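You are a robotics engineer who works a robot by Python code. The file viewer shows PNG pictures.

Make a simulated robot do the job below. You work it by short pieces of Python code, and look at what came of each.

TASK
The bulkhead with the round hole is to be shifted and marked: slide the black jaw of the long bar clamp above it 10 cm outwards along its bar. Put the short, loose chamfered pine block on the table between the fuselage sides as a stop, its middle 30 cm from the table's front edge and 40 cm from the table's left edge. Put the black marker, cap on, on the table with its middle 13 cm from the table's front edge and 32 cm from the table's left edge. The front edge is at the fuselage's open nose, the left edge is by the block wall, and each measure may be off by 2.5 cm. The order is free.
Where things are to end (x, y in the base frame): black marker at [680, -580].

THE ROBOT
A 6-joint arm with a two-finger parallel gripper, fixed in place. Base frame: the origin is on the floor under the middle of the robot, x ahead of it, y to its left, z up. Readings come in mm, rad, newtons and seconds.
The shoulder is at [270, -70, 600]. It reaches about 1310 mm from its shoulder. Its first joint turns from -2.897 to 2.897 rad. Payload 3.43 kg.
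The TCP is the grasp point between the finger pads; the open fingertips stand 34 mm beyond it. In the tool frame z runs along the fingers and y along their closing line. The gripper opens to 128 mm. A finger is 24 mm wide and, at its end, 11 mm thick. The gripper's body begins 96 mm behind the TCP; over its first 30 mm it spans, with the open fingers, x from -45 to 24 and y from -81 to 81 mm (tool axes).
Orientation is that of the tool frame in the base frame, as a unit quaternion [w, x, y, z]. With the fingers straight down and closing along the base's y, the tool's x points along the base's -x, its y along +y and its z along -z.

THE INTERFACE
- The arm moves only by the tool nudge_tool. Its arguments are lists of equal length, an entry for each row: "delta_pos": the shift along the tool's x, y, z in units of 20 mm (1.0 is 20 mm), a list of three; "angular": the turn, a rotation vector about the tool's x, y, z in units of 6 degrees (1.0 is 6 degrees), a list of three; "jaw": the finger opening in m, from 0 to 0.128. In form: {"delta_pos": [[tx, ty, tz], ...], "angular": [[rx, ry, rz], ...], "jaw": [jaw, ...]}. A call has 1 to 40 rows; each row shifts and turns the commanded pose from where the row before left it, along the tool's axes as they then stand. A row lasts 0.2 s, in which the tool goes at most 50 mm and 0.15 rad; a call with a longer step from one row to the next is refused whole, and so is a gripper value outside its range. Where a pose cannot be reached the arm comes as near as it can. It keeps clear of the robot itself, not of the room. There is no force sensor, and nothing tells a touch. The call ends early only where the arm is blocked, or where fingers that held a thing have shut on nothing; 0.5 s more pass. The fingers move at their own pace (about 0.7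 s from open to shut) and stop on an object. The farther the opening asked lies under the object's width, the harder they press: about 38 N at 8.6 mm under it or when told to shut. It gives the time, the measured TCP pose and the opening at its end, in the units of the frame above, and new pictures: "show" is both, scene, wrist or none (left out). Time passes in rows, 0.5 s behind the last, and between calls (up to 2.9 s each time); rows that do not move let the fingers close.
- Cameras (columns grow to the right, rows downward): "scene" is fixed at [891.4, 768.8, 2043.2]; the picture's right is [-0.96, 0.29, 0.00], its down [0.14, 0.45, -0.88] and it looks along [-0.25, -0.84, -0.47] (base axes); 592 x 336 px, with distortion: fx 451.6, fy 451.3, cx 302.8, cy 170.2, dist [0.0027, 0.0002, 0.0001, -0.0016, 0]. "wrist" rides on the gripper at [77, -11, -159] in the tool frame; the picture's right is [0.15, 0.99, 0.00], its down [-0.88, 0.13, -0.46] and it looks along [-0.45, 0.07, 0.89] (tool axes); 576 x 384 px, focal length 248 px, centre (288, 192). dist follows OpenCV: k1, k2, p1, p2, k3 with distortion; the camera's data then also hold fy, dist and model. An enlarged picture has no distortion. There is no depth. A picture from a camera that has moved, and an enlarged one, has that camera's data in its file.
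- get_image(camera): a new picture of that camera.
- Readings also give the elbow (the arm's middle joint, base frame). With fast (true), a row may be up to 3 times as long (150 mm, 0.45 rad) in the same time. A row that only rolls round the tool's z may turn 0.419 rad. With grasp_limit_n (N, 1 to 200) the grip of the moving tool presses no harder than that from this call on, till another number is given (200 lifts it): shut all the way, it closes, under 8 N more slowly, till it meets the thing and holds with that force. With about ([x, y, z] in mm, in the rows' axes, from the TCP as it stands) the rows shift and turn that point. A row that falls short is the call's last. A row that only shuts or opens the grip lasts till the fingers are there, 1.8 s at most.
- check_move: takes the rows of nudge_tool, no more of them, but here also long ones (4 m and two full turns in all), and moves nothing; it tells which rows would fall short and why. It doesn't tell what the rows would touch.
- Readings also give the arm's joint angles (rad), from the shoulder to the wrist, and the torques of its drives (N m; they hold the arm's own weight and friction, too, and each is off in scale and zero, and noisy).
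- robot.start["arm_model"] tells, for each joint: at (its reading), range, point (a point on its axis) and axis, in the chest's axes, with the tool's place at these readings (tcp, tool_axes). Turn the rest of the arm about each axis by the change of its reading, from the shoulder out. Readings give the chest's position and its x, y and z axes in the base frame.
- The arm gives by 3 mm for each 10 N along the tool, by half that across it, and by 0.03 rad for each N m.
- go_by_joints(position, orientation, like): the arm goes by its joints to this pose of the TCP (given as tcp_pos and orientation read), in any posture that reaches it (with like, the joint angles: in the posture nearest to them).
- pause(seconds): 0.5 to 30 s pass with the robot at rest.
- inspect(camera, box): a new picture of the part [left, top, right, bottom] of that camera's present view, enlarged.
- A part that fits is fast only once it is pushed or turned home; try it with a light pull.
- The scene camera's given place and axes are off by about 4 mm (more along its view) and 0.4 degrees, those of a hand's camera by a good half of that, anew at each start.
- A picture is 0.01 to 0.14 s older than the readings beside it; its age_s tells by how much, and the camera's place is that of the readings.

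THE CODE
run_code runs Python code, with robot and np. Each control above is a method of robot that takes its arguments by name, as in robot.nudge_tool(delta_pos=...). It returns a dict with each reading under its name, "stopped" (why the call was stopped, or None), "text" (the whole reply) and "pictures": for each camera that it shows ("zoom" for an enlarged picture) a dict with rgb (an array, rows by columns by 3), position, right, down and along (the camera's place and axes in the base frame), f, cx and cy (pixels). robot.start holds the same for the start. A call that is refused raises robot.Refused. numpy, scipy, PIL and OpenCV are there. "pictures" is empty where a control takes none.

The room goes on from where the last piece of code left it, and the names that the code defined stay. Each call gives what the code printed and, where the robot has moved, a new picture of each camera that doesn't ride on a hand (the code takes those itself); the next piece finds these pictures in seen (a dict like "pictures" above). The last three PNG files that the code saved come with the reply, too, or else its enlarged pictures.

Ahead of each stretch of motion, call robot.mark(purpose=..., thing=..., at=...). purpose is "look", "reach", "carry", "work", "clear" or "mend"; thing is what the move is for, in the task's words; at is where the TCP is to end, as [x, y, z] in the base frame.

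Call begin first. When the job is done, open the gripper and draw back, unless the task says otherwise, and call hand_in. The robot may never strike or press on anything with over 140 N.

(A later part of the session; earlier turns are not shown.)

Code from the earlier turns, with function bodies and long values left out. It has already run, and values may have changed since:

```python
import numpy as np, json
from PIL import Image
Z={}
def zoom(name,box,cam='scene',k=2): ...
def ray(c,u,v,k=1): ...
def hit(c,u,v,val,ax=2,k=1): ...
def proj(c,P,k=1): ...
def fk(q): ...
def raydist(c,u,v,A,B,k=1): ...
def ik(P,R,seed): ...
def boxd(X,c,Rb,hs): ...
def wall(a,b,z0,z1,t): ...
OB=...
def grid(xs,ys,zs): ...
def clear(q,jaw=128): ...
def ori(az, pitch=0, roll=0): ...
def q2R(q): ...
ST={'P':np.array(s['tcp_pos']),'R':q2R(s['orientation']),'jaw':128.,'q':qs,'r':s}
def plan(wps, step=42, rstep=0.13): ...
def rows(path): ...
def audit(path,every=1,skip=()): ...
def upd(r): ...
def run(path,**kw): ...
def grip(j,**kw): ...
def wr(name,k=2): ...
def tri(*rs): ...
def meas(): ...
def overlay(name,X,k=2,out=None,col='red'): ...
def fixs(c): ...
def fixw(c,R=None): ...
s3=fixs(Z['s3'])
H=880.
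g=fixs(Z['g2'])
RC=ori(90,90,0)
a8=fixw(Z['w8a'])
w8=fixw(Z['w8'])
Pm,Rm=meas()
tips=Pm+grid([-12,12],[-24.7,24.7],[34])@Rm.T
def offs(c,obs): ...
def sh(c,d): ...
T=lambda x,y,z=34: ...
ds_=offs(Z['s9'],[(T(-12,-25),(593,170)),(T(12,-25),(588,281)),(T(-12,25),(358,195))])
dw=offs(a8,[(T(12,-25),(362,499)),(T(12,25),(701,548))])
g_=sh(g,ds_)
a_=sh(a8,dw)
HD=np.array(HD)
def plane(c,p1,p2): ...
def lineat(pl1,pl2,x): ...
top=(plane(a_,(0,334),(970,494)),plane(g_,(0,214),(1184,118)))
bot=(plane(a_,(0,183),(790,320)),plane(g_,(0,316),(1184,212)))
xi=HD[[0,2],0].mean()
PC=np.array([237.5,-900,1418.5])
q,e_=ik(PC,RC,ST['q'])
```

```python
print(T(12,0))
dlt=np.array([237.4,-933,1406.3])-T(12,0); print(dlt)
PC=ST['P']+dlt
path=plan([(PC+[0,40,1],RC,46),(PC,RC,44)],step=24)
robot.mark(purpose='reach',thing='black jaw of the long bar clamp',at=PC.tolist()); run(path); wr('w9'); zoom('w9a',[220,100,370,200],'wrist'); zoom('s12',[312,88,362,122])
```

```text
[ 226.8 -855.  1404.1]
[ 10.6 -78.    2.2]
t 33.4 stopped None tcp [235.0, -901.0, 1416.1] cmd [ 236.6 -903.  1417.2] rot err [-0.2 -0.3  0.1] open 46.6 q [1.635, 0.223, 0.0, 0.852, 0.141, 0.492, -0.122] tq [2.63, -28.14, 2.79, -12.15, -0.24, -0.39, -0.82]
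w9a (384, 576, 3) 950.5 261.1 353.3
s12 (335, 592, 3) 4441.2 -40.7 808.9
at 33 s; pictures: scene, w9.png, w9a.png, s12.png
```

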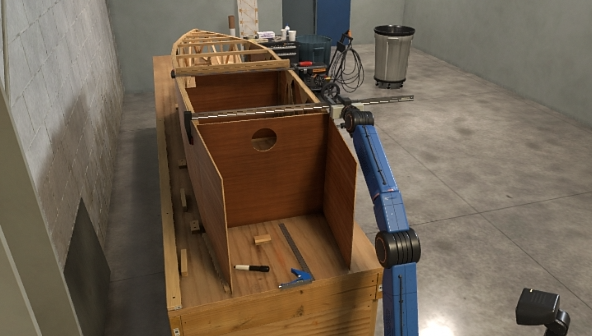

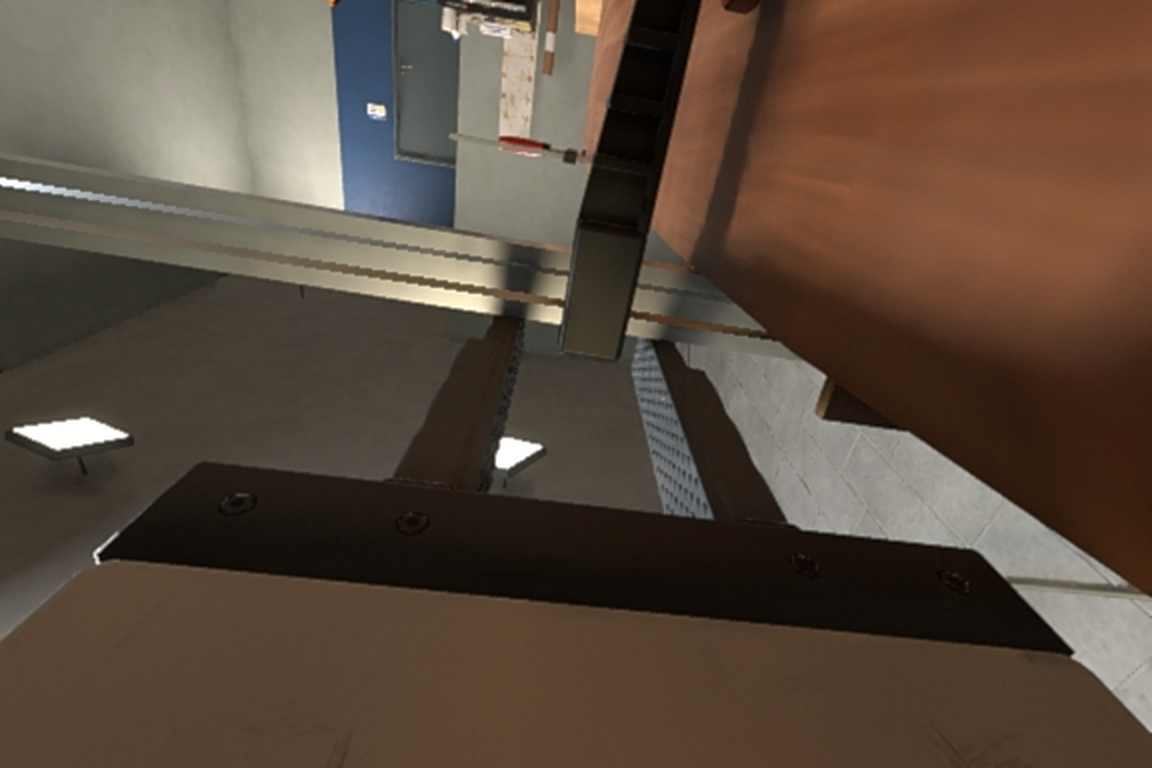

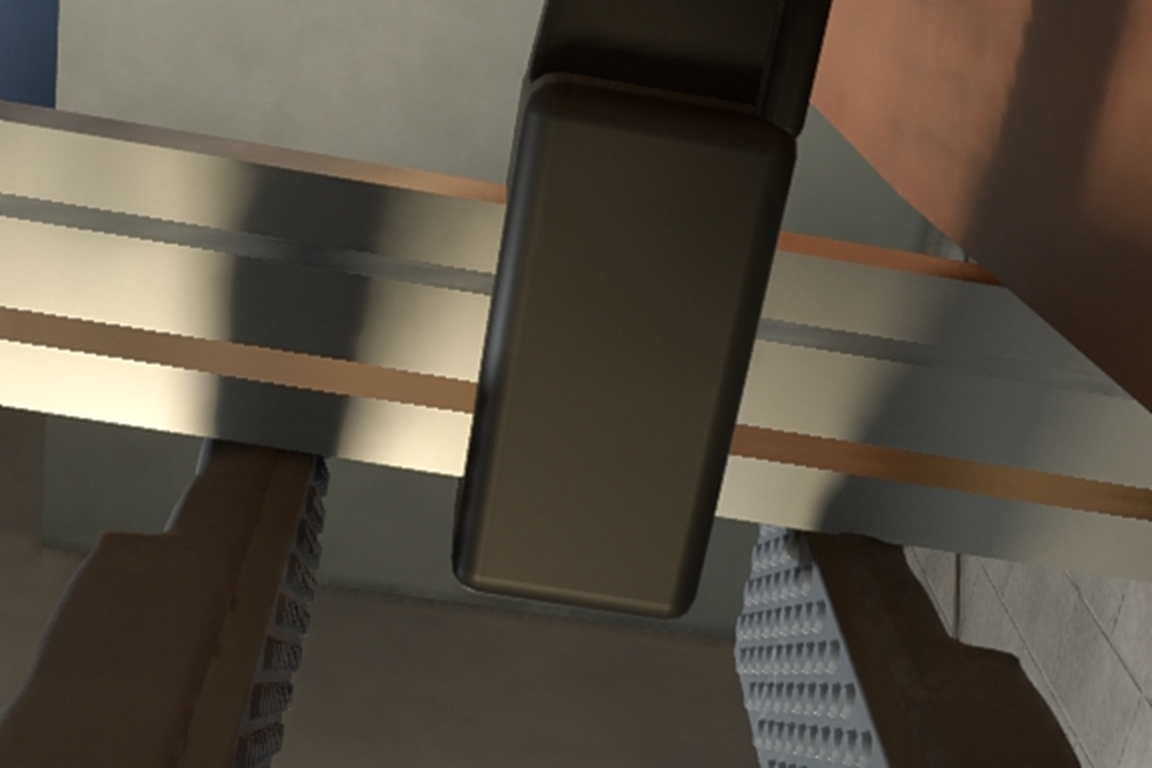

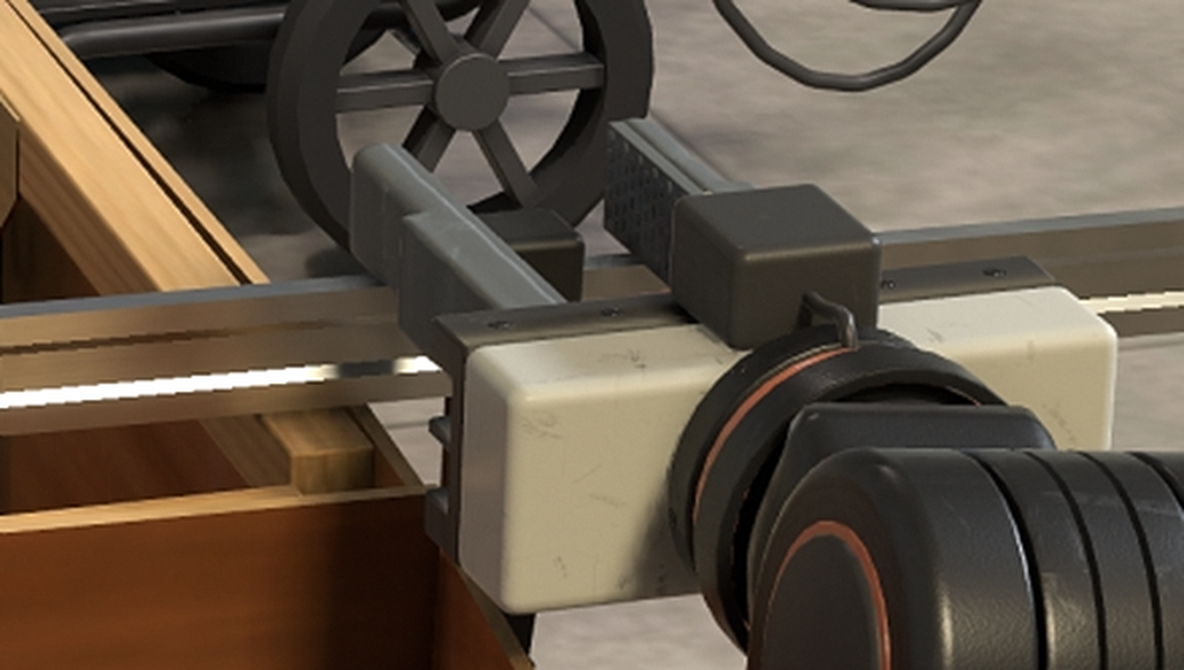

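```python
grip(0,grasp_limit_n=36)
ub=np.array([-1,0.002,-0.017]); ub/=np.linalg.norm(ub)
robot.mark(purpose='work',thing='black jaw of the long bar clamp',at=(PC+ub*99).tolist())
run([(PC+ub*d,RC,0) for d in(3,7,12)]); wr('w10'); zoom('s13',[312,88,362,122]); zoom('h2',[170,90,430,200])
```

```text
t 34.4 stopped None tcp [236.3, -900.1, 1416.5] cmd [ 236.6 -903.  1417.2] rot err [ 0.  -0.3  0.3] open 23.7 q [1.632, 0.223, 0.0, 0.853, 0.134, 0.489, -0.112] tq [5.63, -28.87, 2.74, -11.27, -0.61, -0.62, -0.66]
t 35.5 stopped None tcp [224.8, -901.5, 1417.9] cmd [ 224.6 -903.  1417. ] rot err [-0.1 -0.2  0.6] open 23.7 q [1.651, 0.227, 0.0, 0.848, 0.175, 0.496, -0.143] tq [6.39, -29.66, 2.18, -13.39, -0.75, -1.74, -0.7]
s13 (335, 592, 3) 4441.2 -40.7 808.9
h2 (335, 592, 3) 1028.4 301.8 224.6
at 35 s; pictures: scene, w10.png, s13.png, h2.png
```

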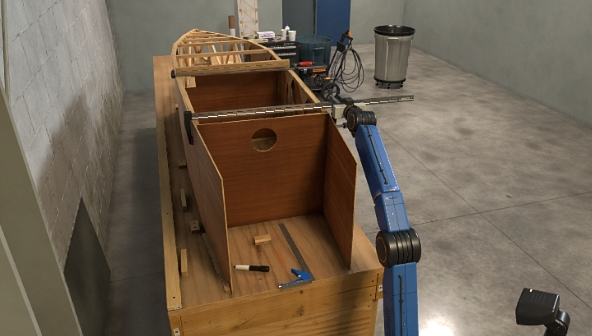

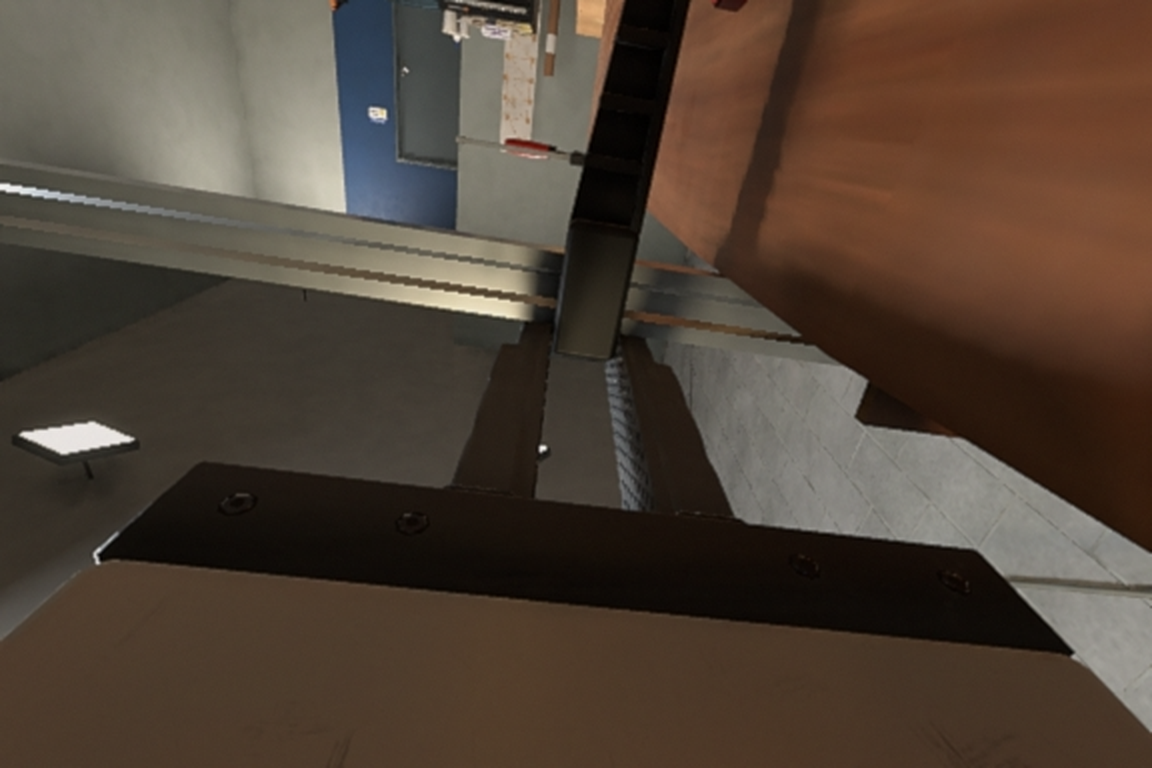

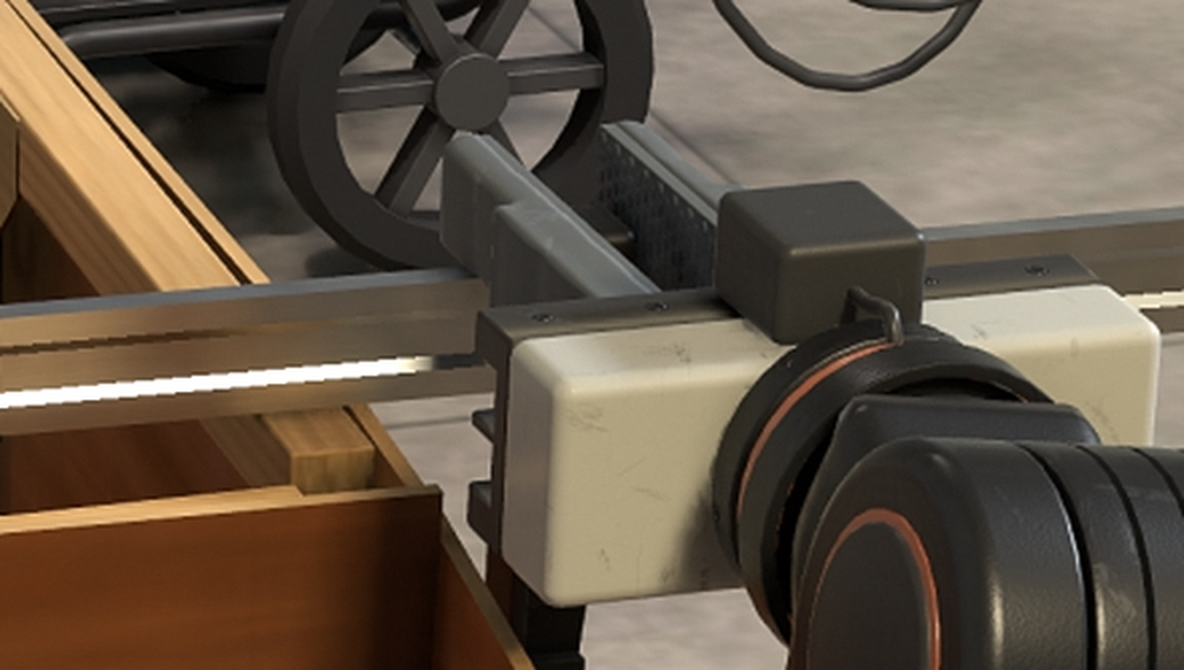

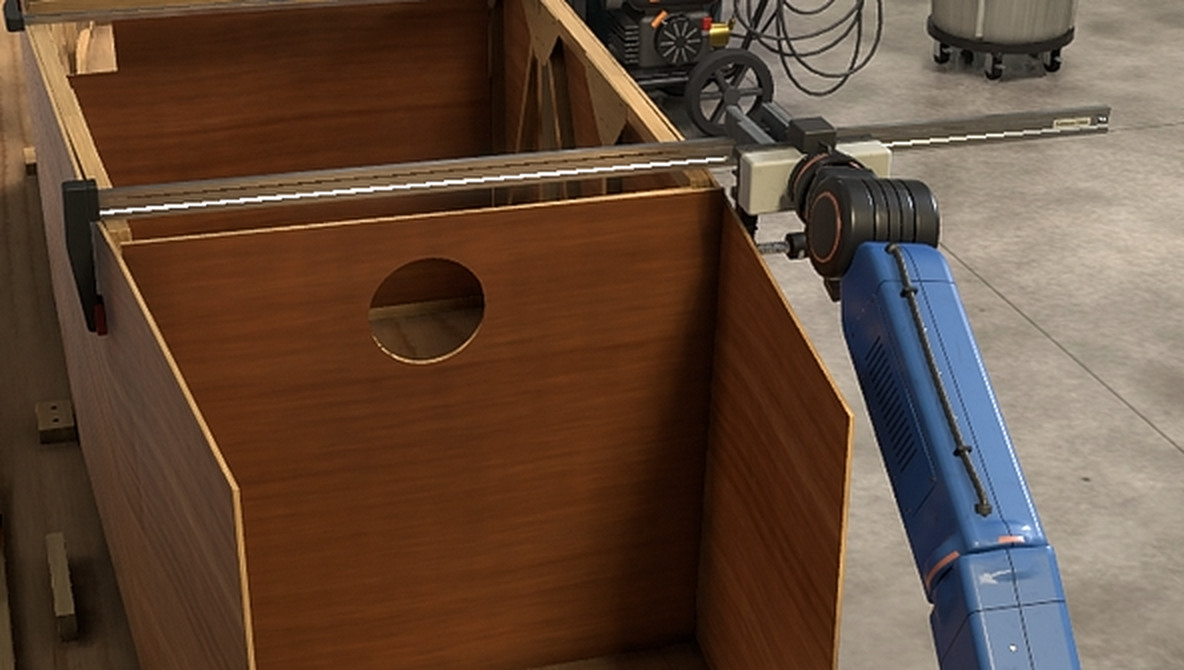

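```python
path=plan([(PC+ub*99.5,RC,0)],step=16); cm=robot.check_move(**rows(path))['text']; print(cm)
if 'every row' in cm:
    run(path); wr('w11'); zoom('s14',[290,80,410,160]); zoom('h3',[170,90,430,200])
```

```text
every row is in reach
t 37.3 stopped None tcp [137.8, -901.7, 1416.2] cmd [ 137.1 -902.8 1415.5] rot err [-0.1 -0.2  0.6] open 23.6 q [1.799, 0.257, 0.0, 0.81, 0.459, 0.545, -0.387] tq [6.69, -30.22, 2.82, -12.68, -0.4, -1.5, -0.98]
s14 (335, 592, 3) 1885.8 98.6 377.1
h3 (335, 592, 3) 1028.4 301.8 224.6
at 37 s; pictures: scene, w11.png, s14.png, h3.png
```

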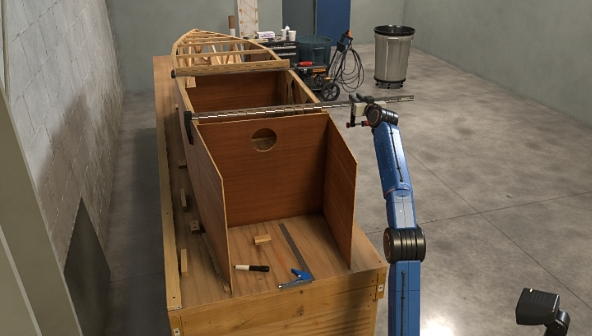

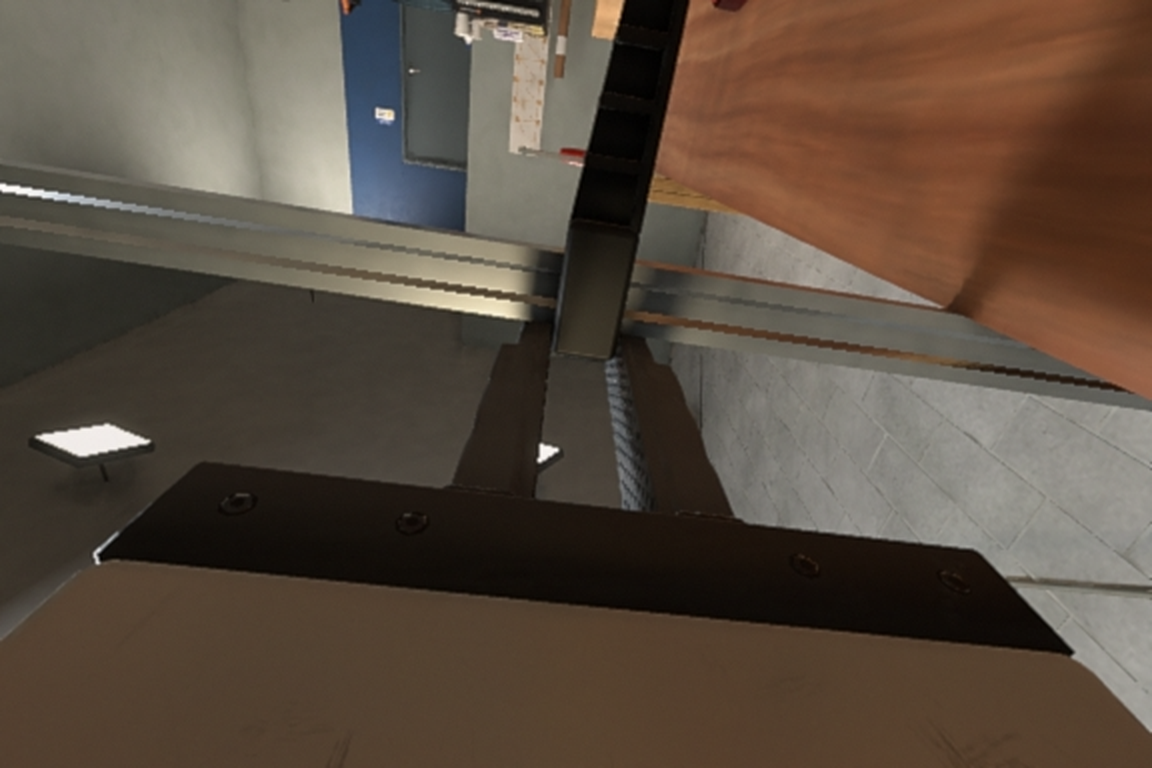

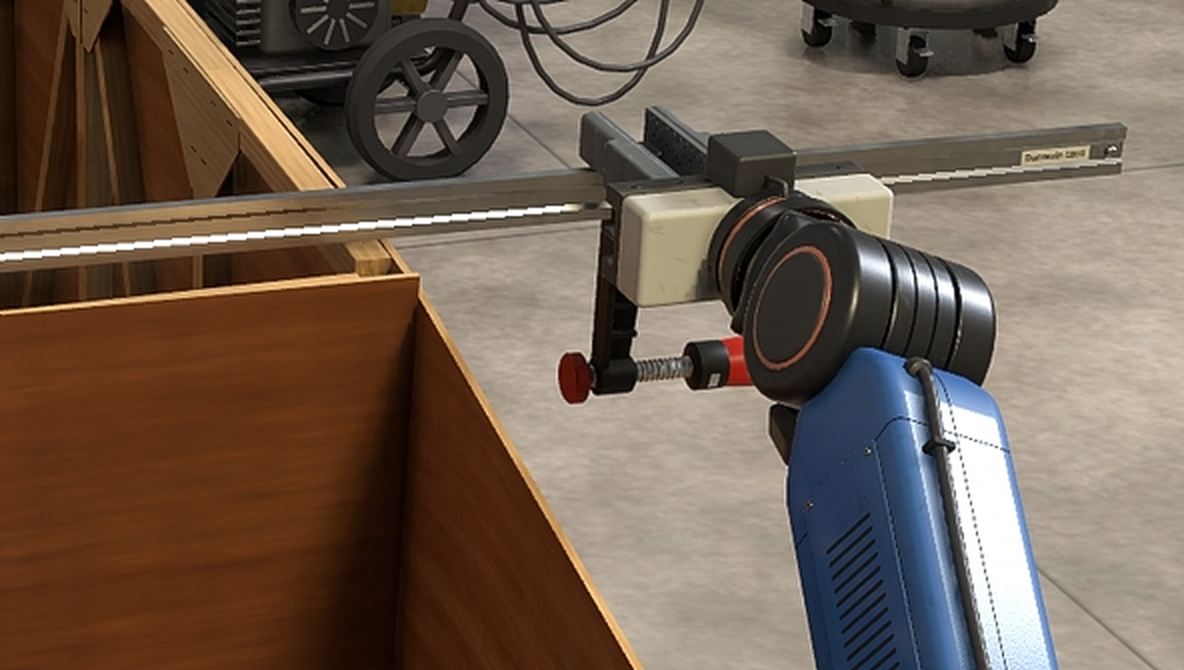

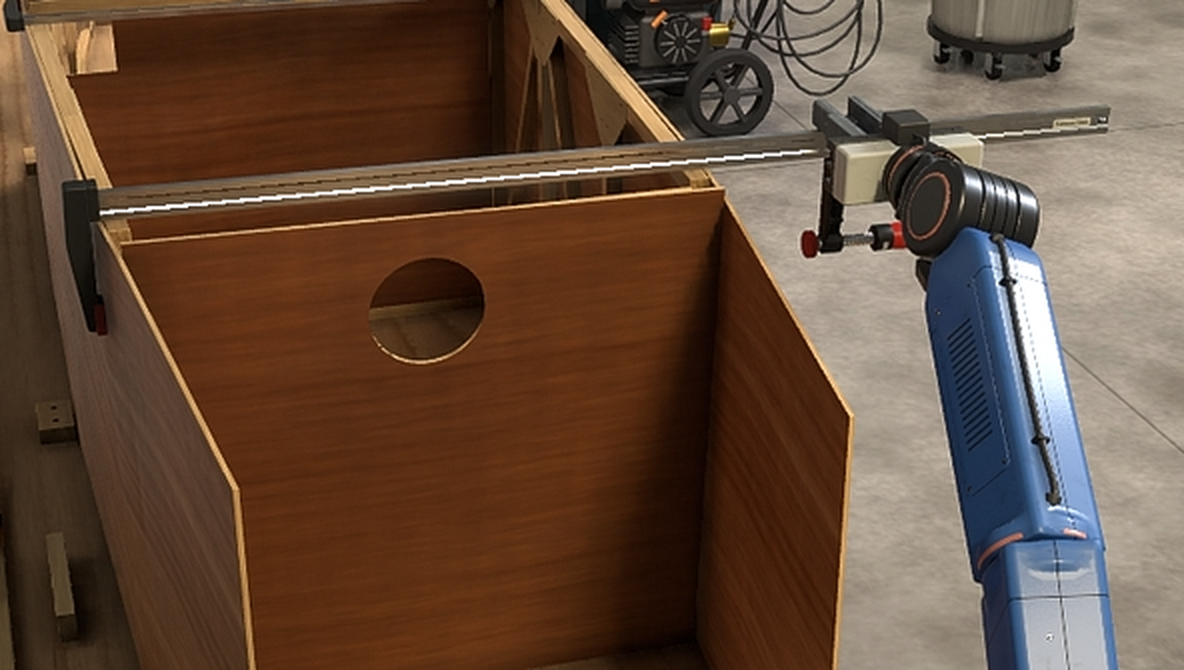

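```python
PE=ST['P']+[0,190,10]
sv=dict(ST); ST['jaw']=48
path=plan([(ST['P']+[0,55,6],RC,60),(PE,RC,128)],step=40); wst=audit(path,3); cm=robot.check_move(**rows(path))['text']; print(cm); ST.update(sv)
if 'every row' in cm and wst>1:
    robot.mark(purpose='clear',thing='black jaw of the long bar clamp',at=PE.tolist()); grip(48); run(path)
    zoom('s15',[322,85,402,130]); zoom('s16',[205,205,325,295]); zoom('s17',[140,80,430,320])
```

```text
0 [ 137.1 -888.9 1417.4] [1.8, 0.23, 0.85, 0.46, 0.54, -0.4] 0.0 [(2.3, 'fing', 'bar'), (67.1, 'body', 'R2')]
3 [ 137.1 -790.4 1424.1] [1.85, 0.04, 1.08, 0.58, 0.53, -0.51] 0.0 [(77.6, 'body', 'R2'), (85.3, 'body', 'R')]
6 [ 137.1 -712.8 1425.5] [1.9, -0.09, 1.22, 0.67, 0.55, -0.59] 0.0 [(79.3, 'fing', 'R2'), (90.1, 'fing', 'R')]
worst 2.3
every row is in reach
t 38.1 stopped None tcp [135.7, -901.1, 1415.7] cmd [ 137.1 -902.8 1415.5] rot err [-0.1 -0.   0.1] open 48.0 q [1.803, 0.258, 0.0, 0.805, 0.459, 0.552, -0.393] tq [3.9, -31.44, 2.98, -12.59, 0.31, -1.17, -0.82]
t 40.6 stopped None tcp [134.6, -712.1, 1424.6] cmd [ 137.1 -712.8 1425.5] rot err [-0.1 -0.1  0.3] open 127.8 q [1.908, -0.091, 0.0, 1.213, 0.677, 0.552, -0.595] tq [2.96, -15.83, 2.76, -14.62, 0.67, -1.46, -0.79]
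s15 (335, 592, 3) 3339.8 -142.3 631.6
s16 (335, 592, 3) 1677.6 436.0 -129.3
s17 (335, 592, 3) 629.0 320.4 125.7
at 41 s; pictures: scene, s15.png, s16.png, s17.png
```

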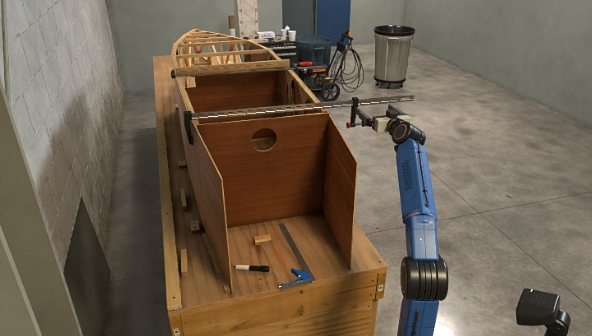

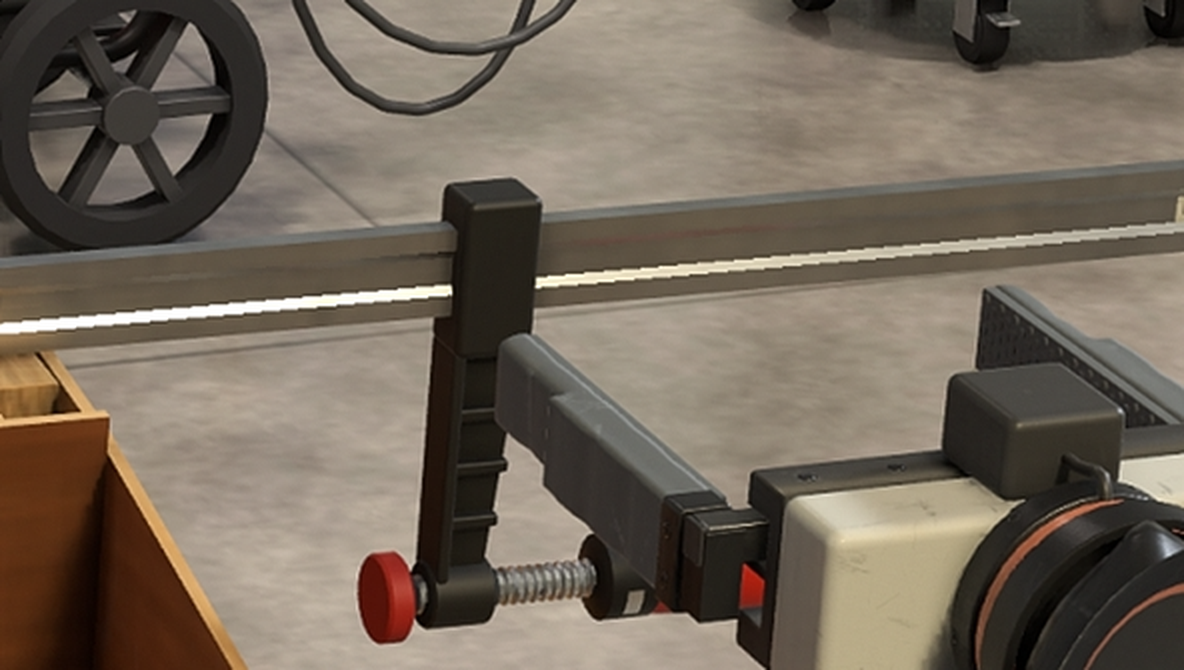

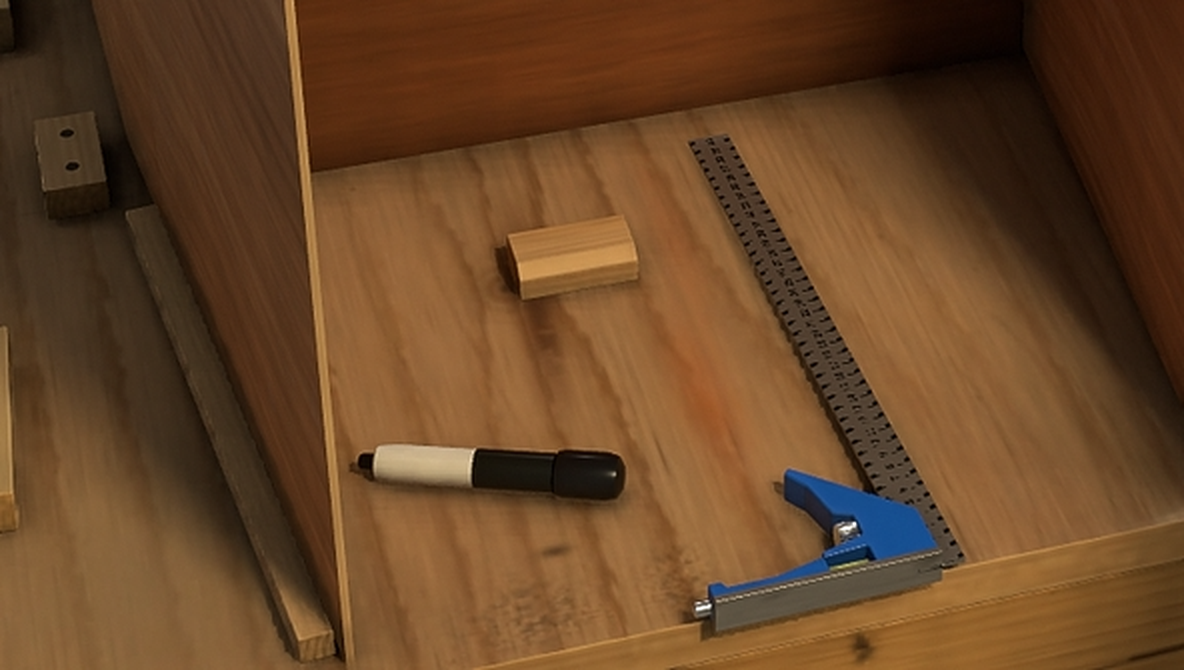

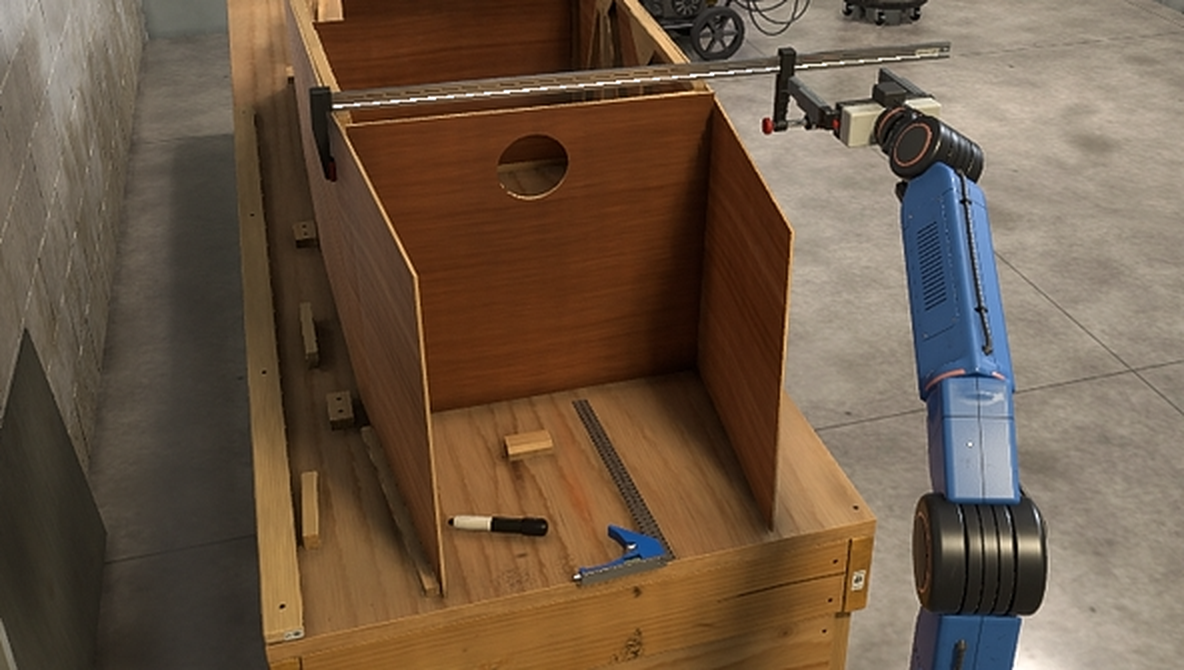

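```python
c=sh(fixs(Z['s15']),ds_); print('jaw slid',hit(g_,618,136,-910,1,2)-hit(c,541,201,-910,1,2))
c=fixs(Z['s16']); corner=hit(s3,168,589,H,2,2); fy=hit(c,1000,554,H,2,2)[1]
blk=(hit(c,522,299,H,2,2)+hit(c,622,215,H+23,2,2))/2; mk=(hit(c,358,461,H+11,2,2)+hit(c,624,476,H+13,2,2))/2
print(corner,fy)
for n,X in(('block',blk),('marker',mk)): print(n,X,'from front',round(corner[1]-X[1]),'from left',round(corner[0]-X[0]))
```

```text
jaw slid [99.4  0.   2.5]
[ 998.6 -450.1  880. ] -455.2240453389177
block [ 603.1 -744.1  891.5] from front 294 from left 396
marker [ 682.6 -579.3  892. ] from front 129 from left 316
at 41 s; pictures: none, as the robot has not moved
```

Request:
hand_in()

```text
Handed in.
```

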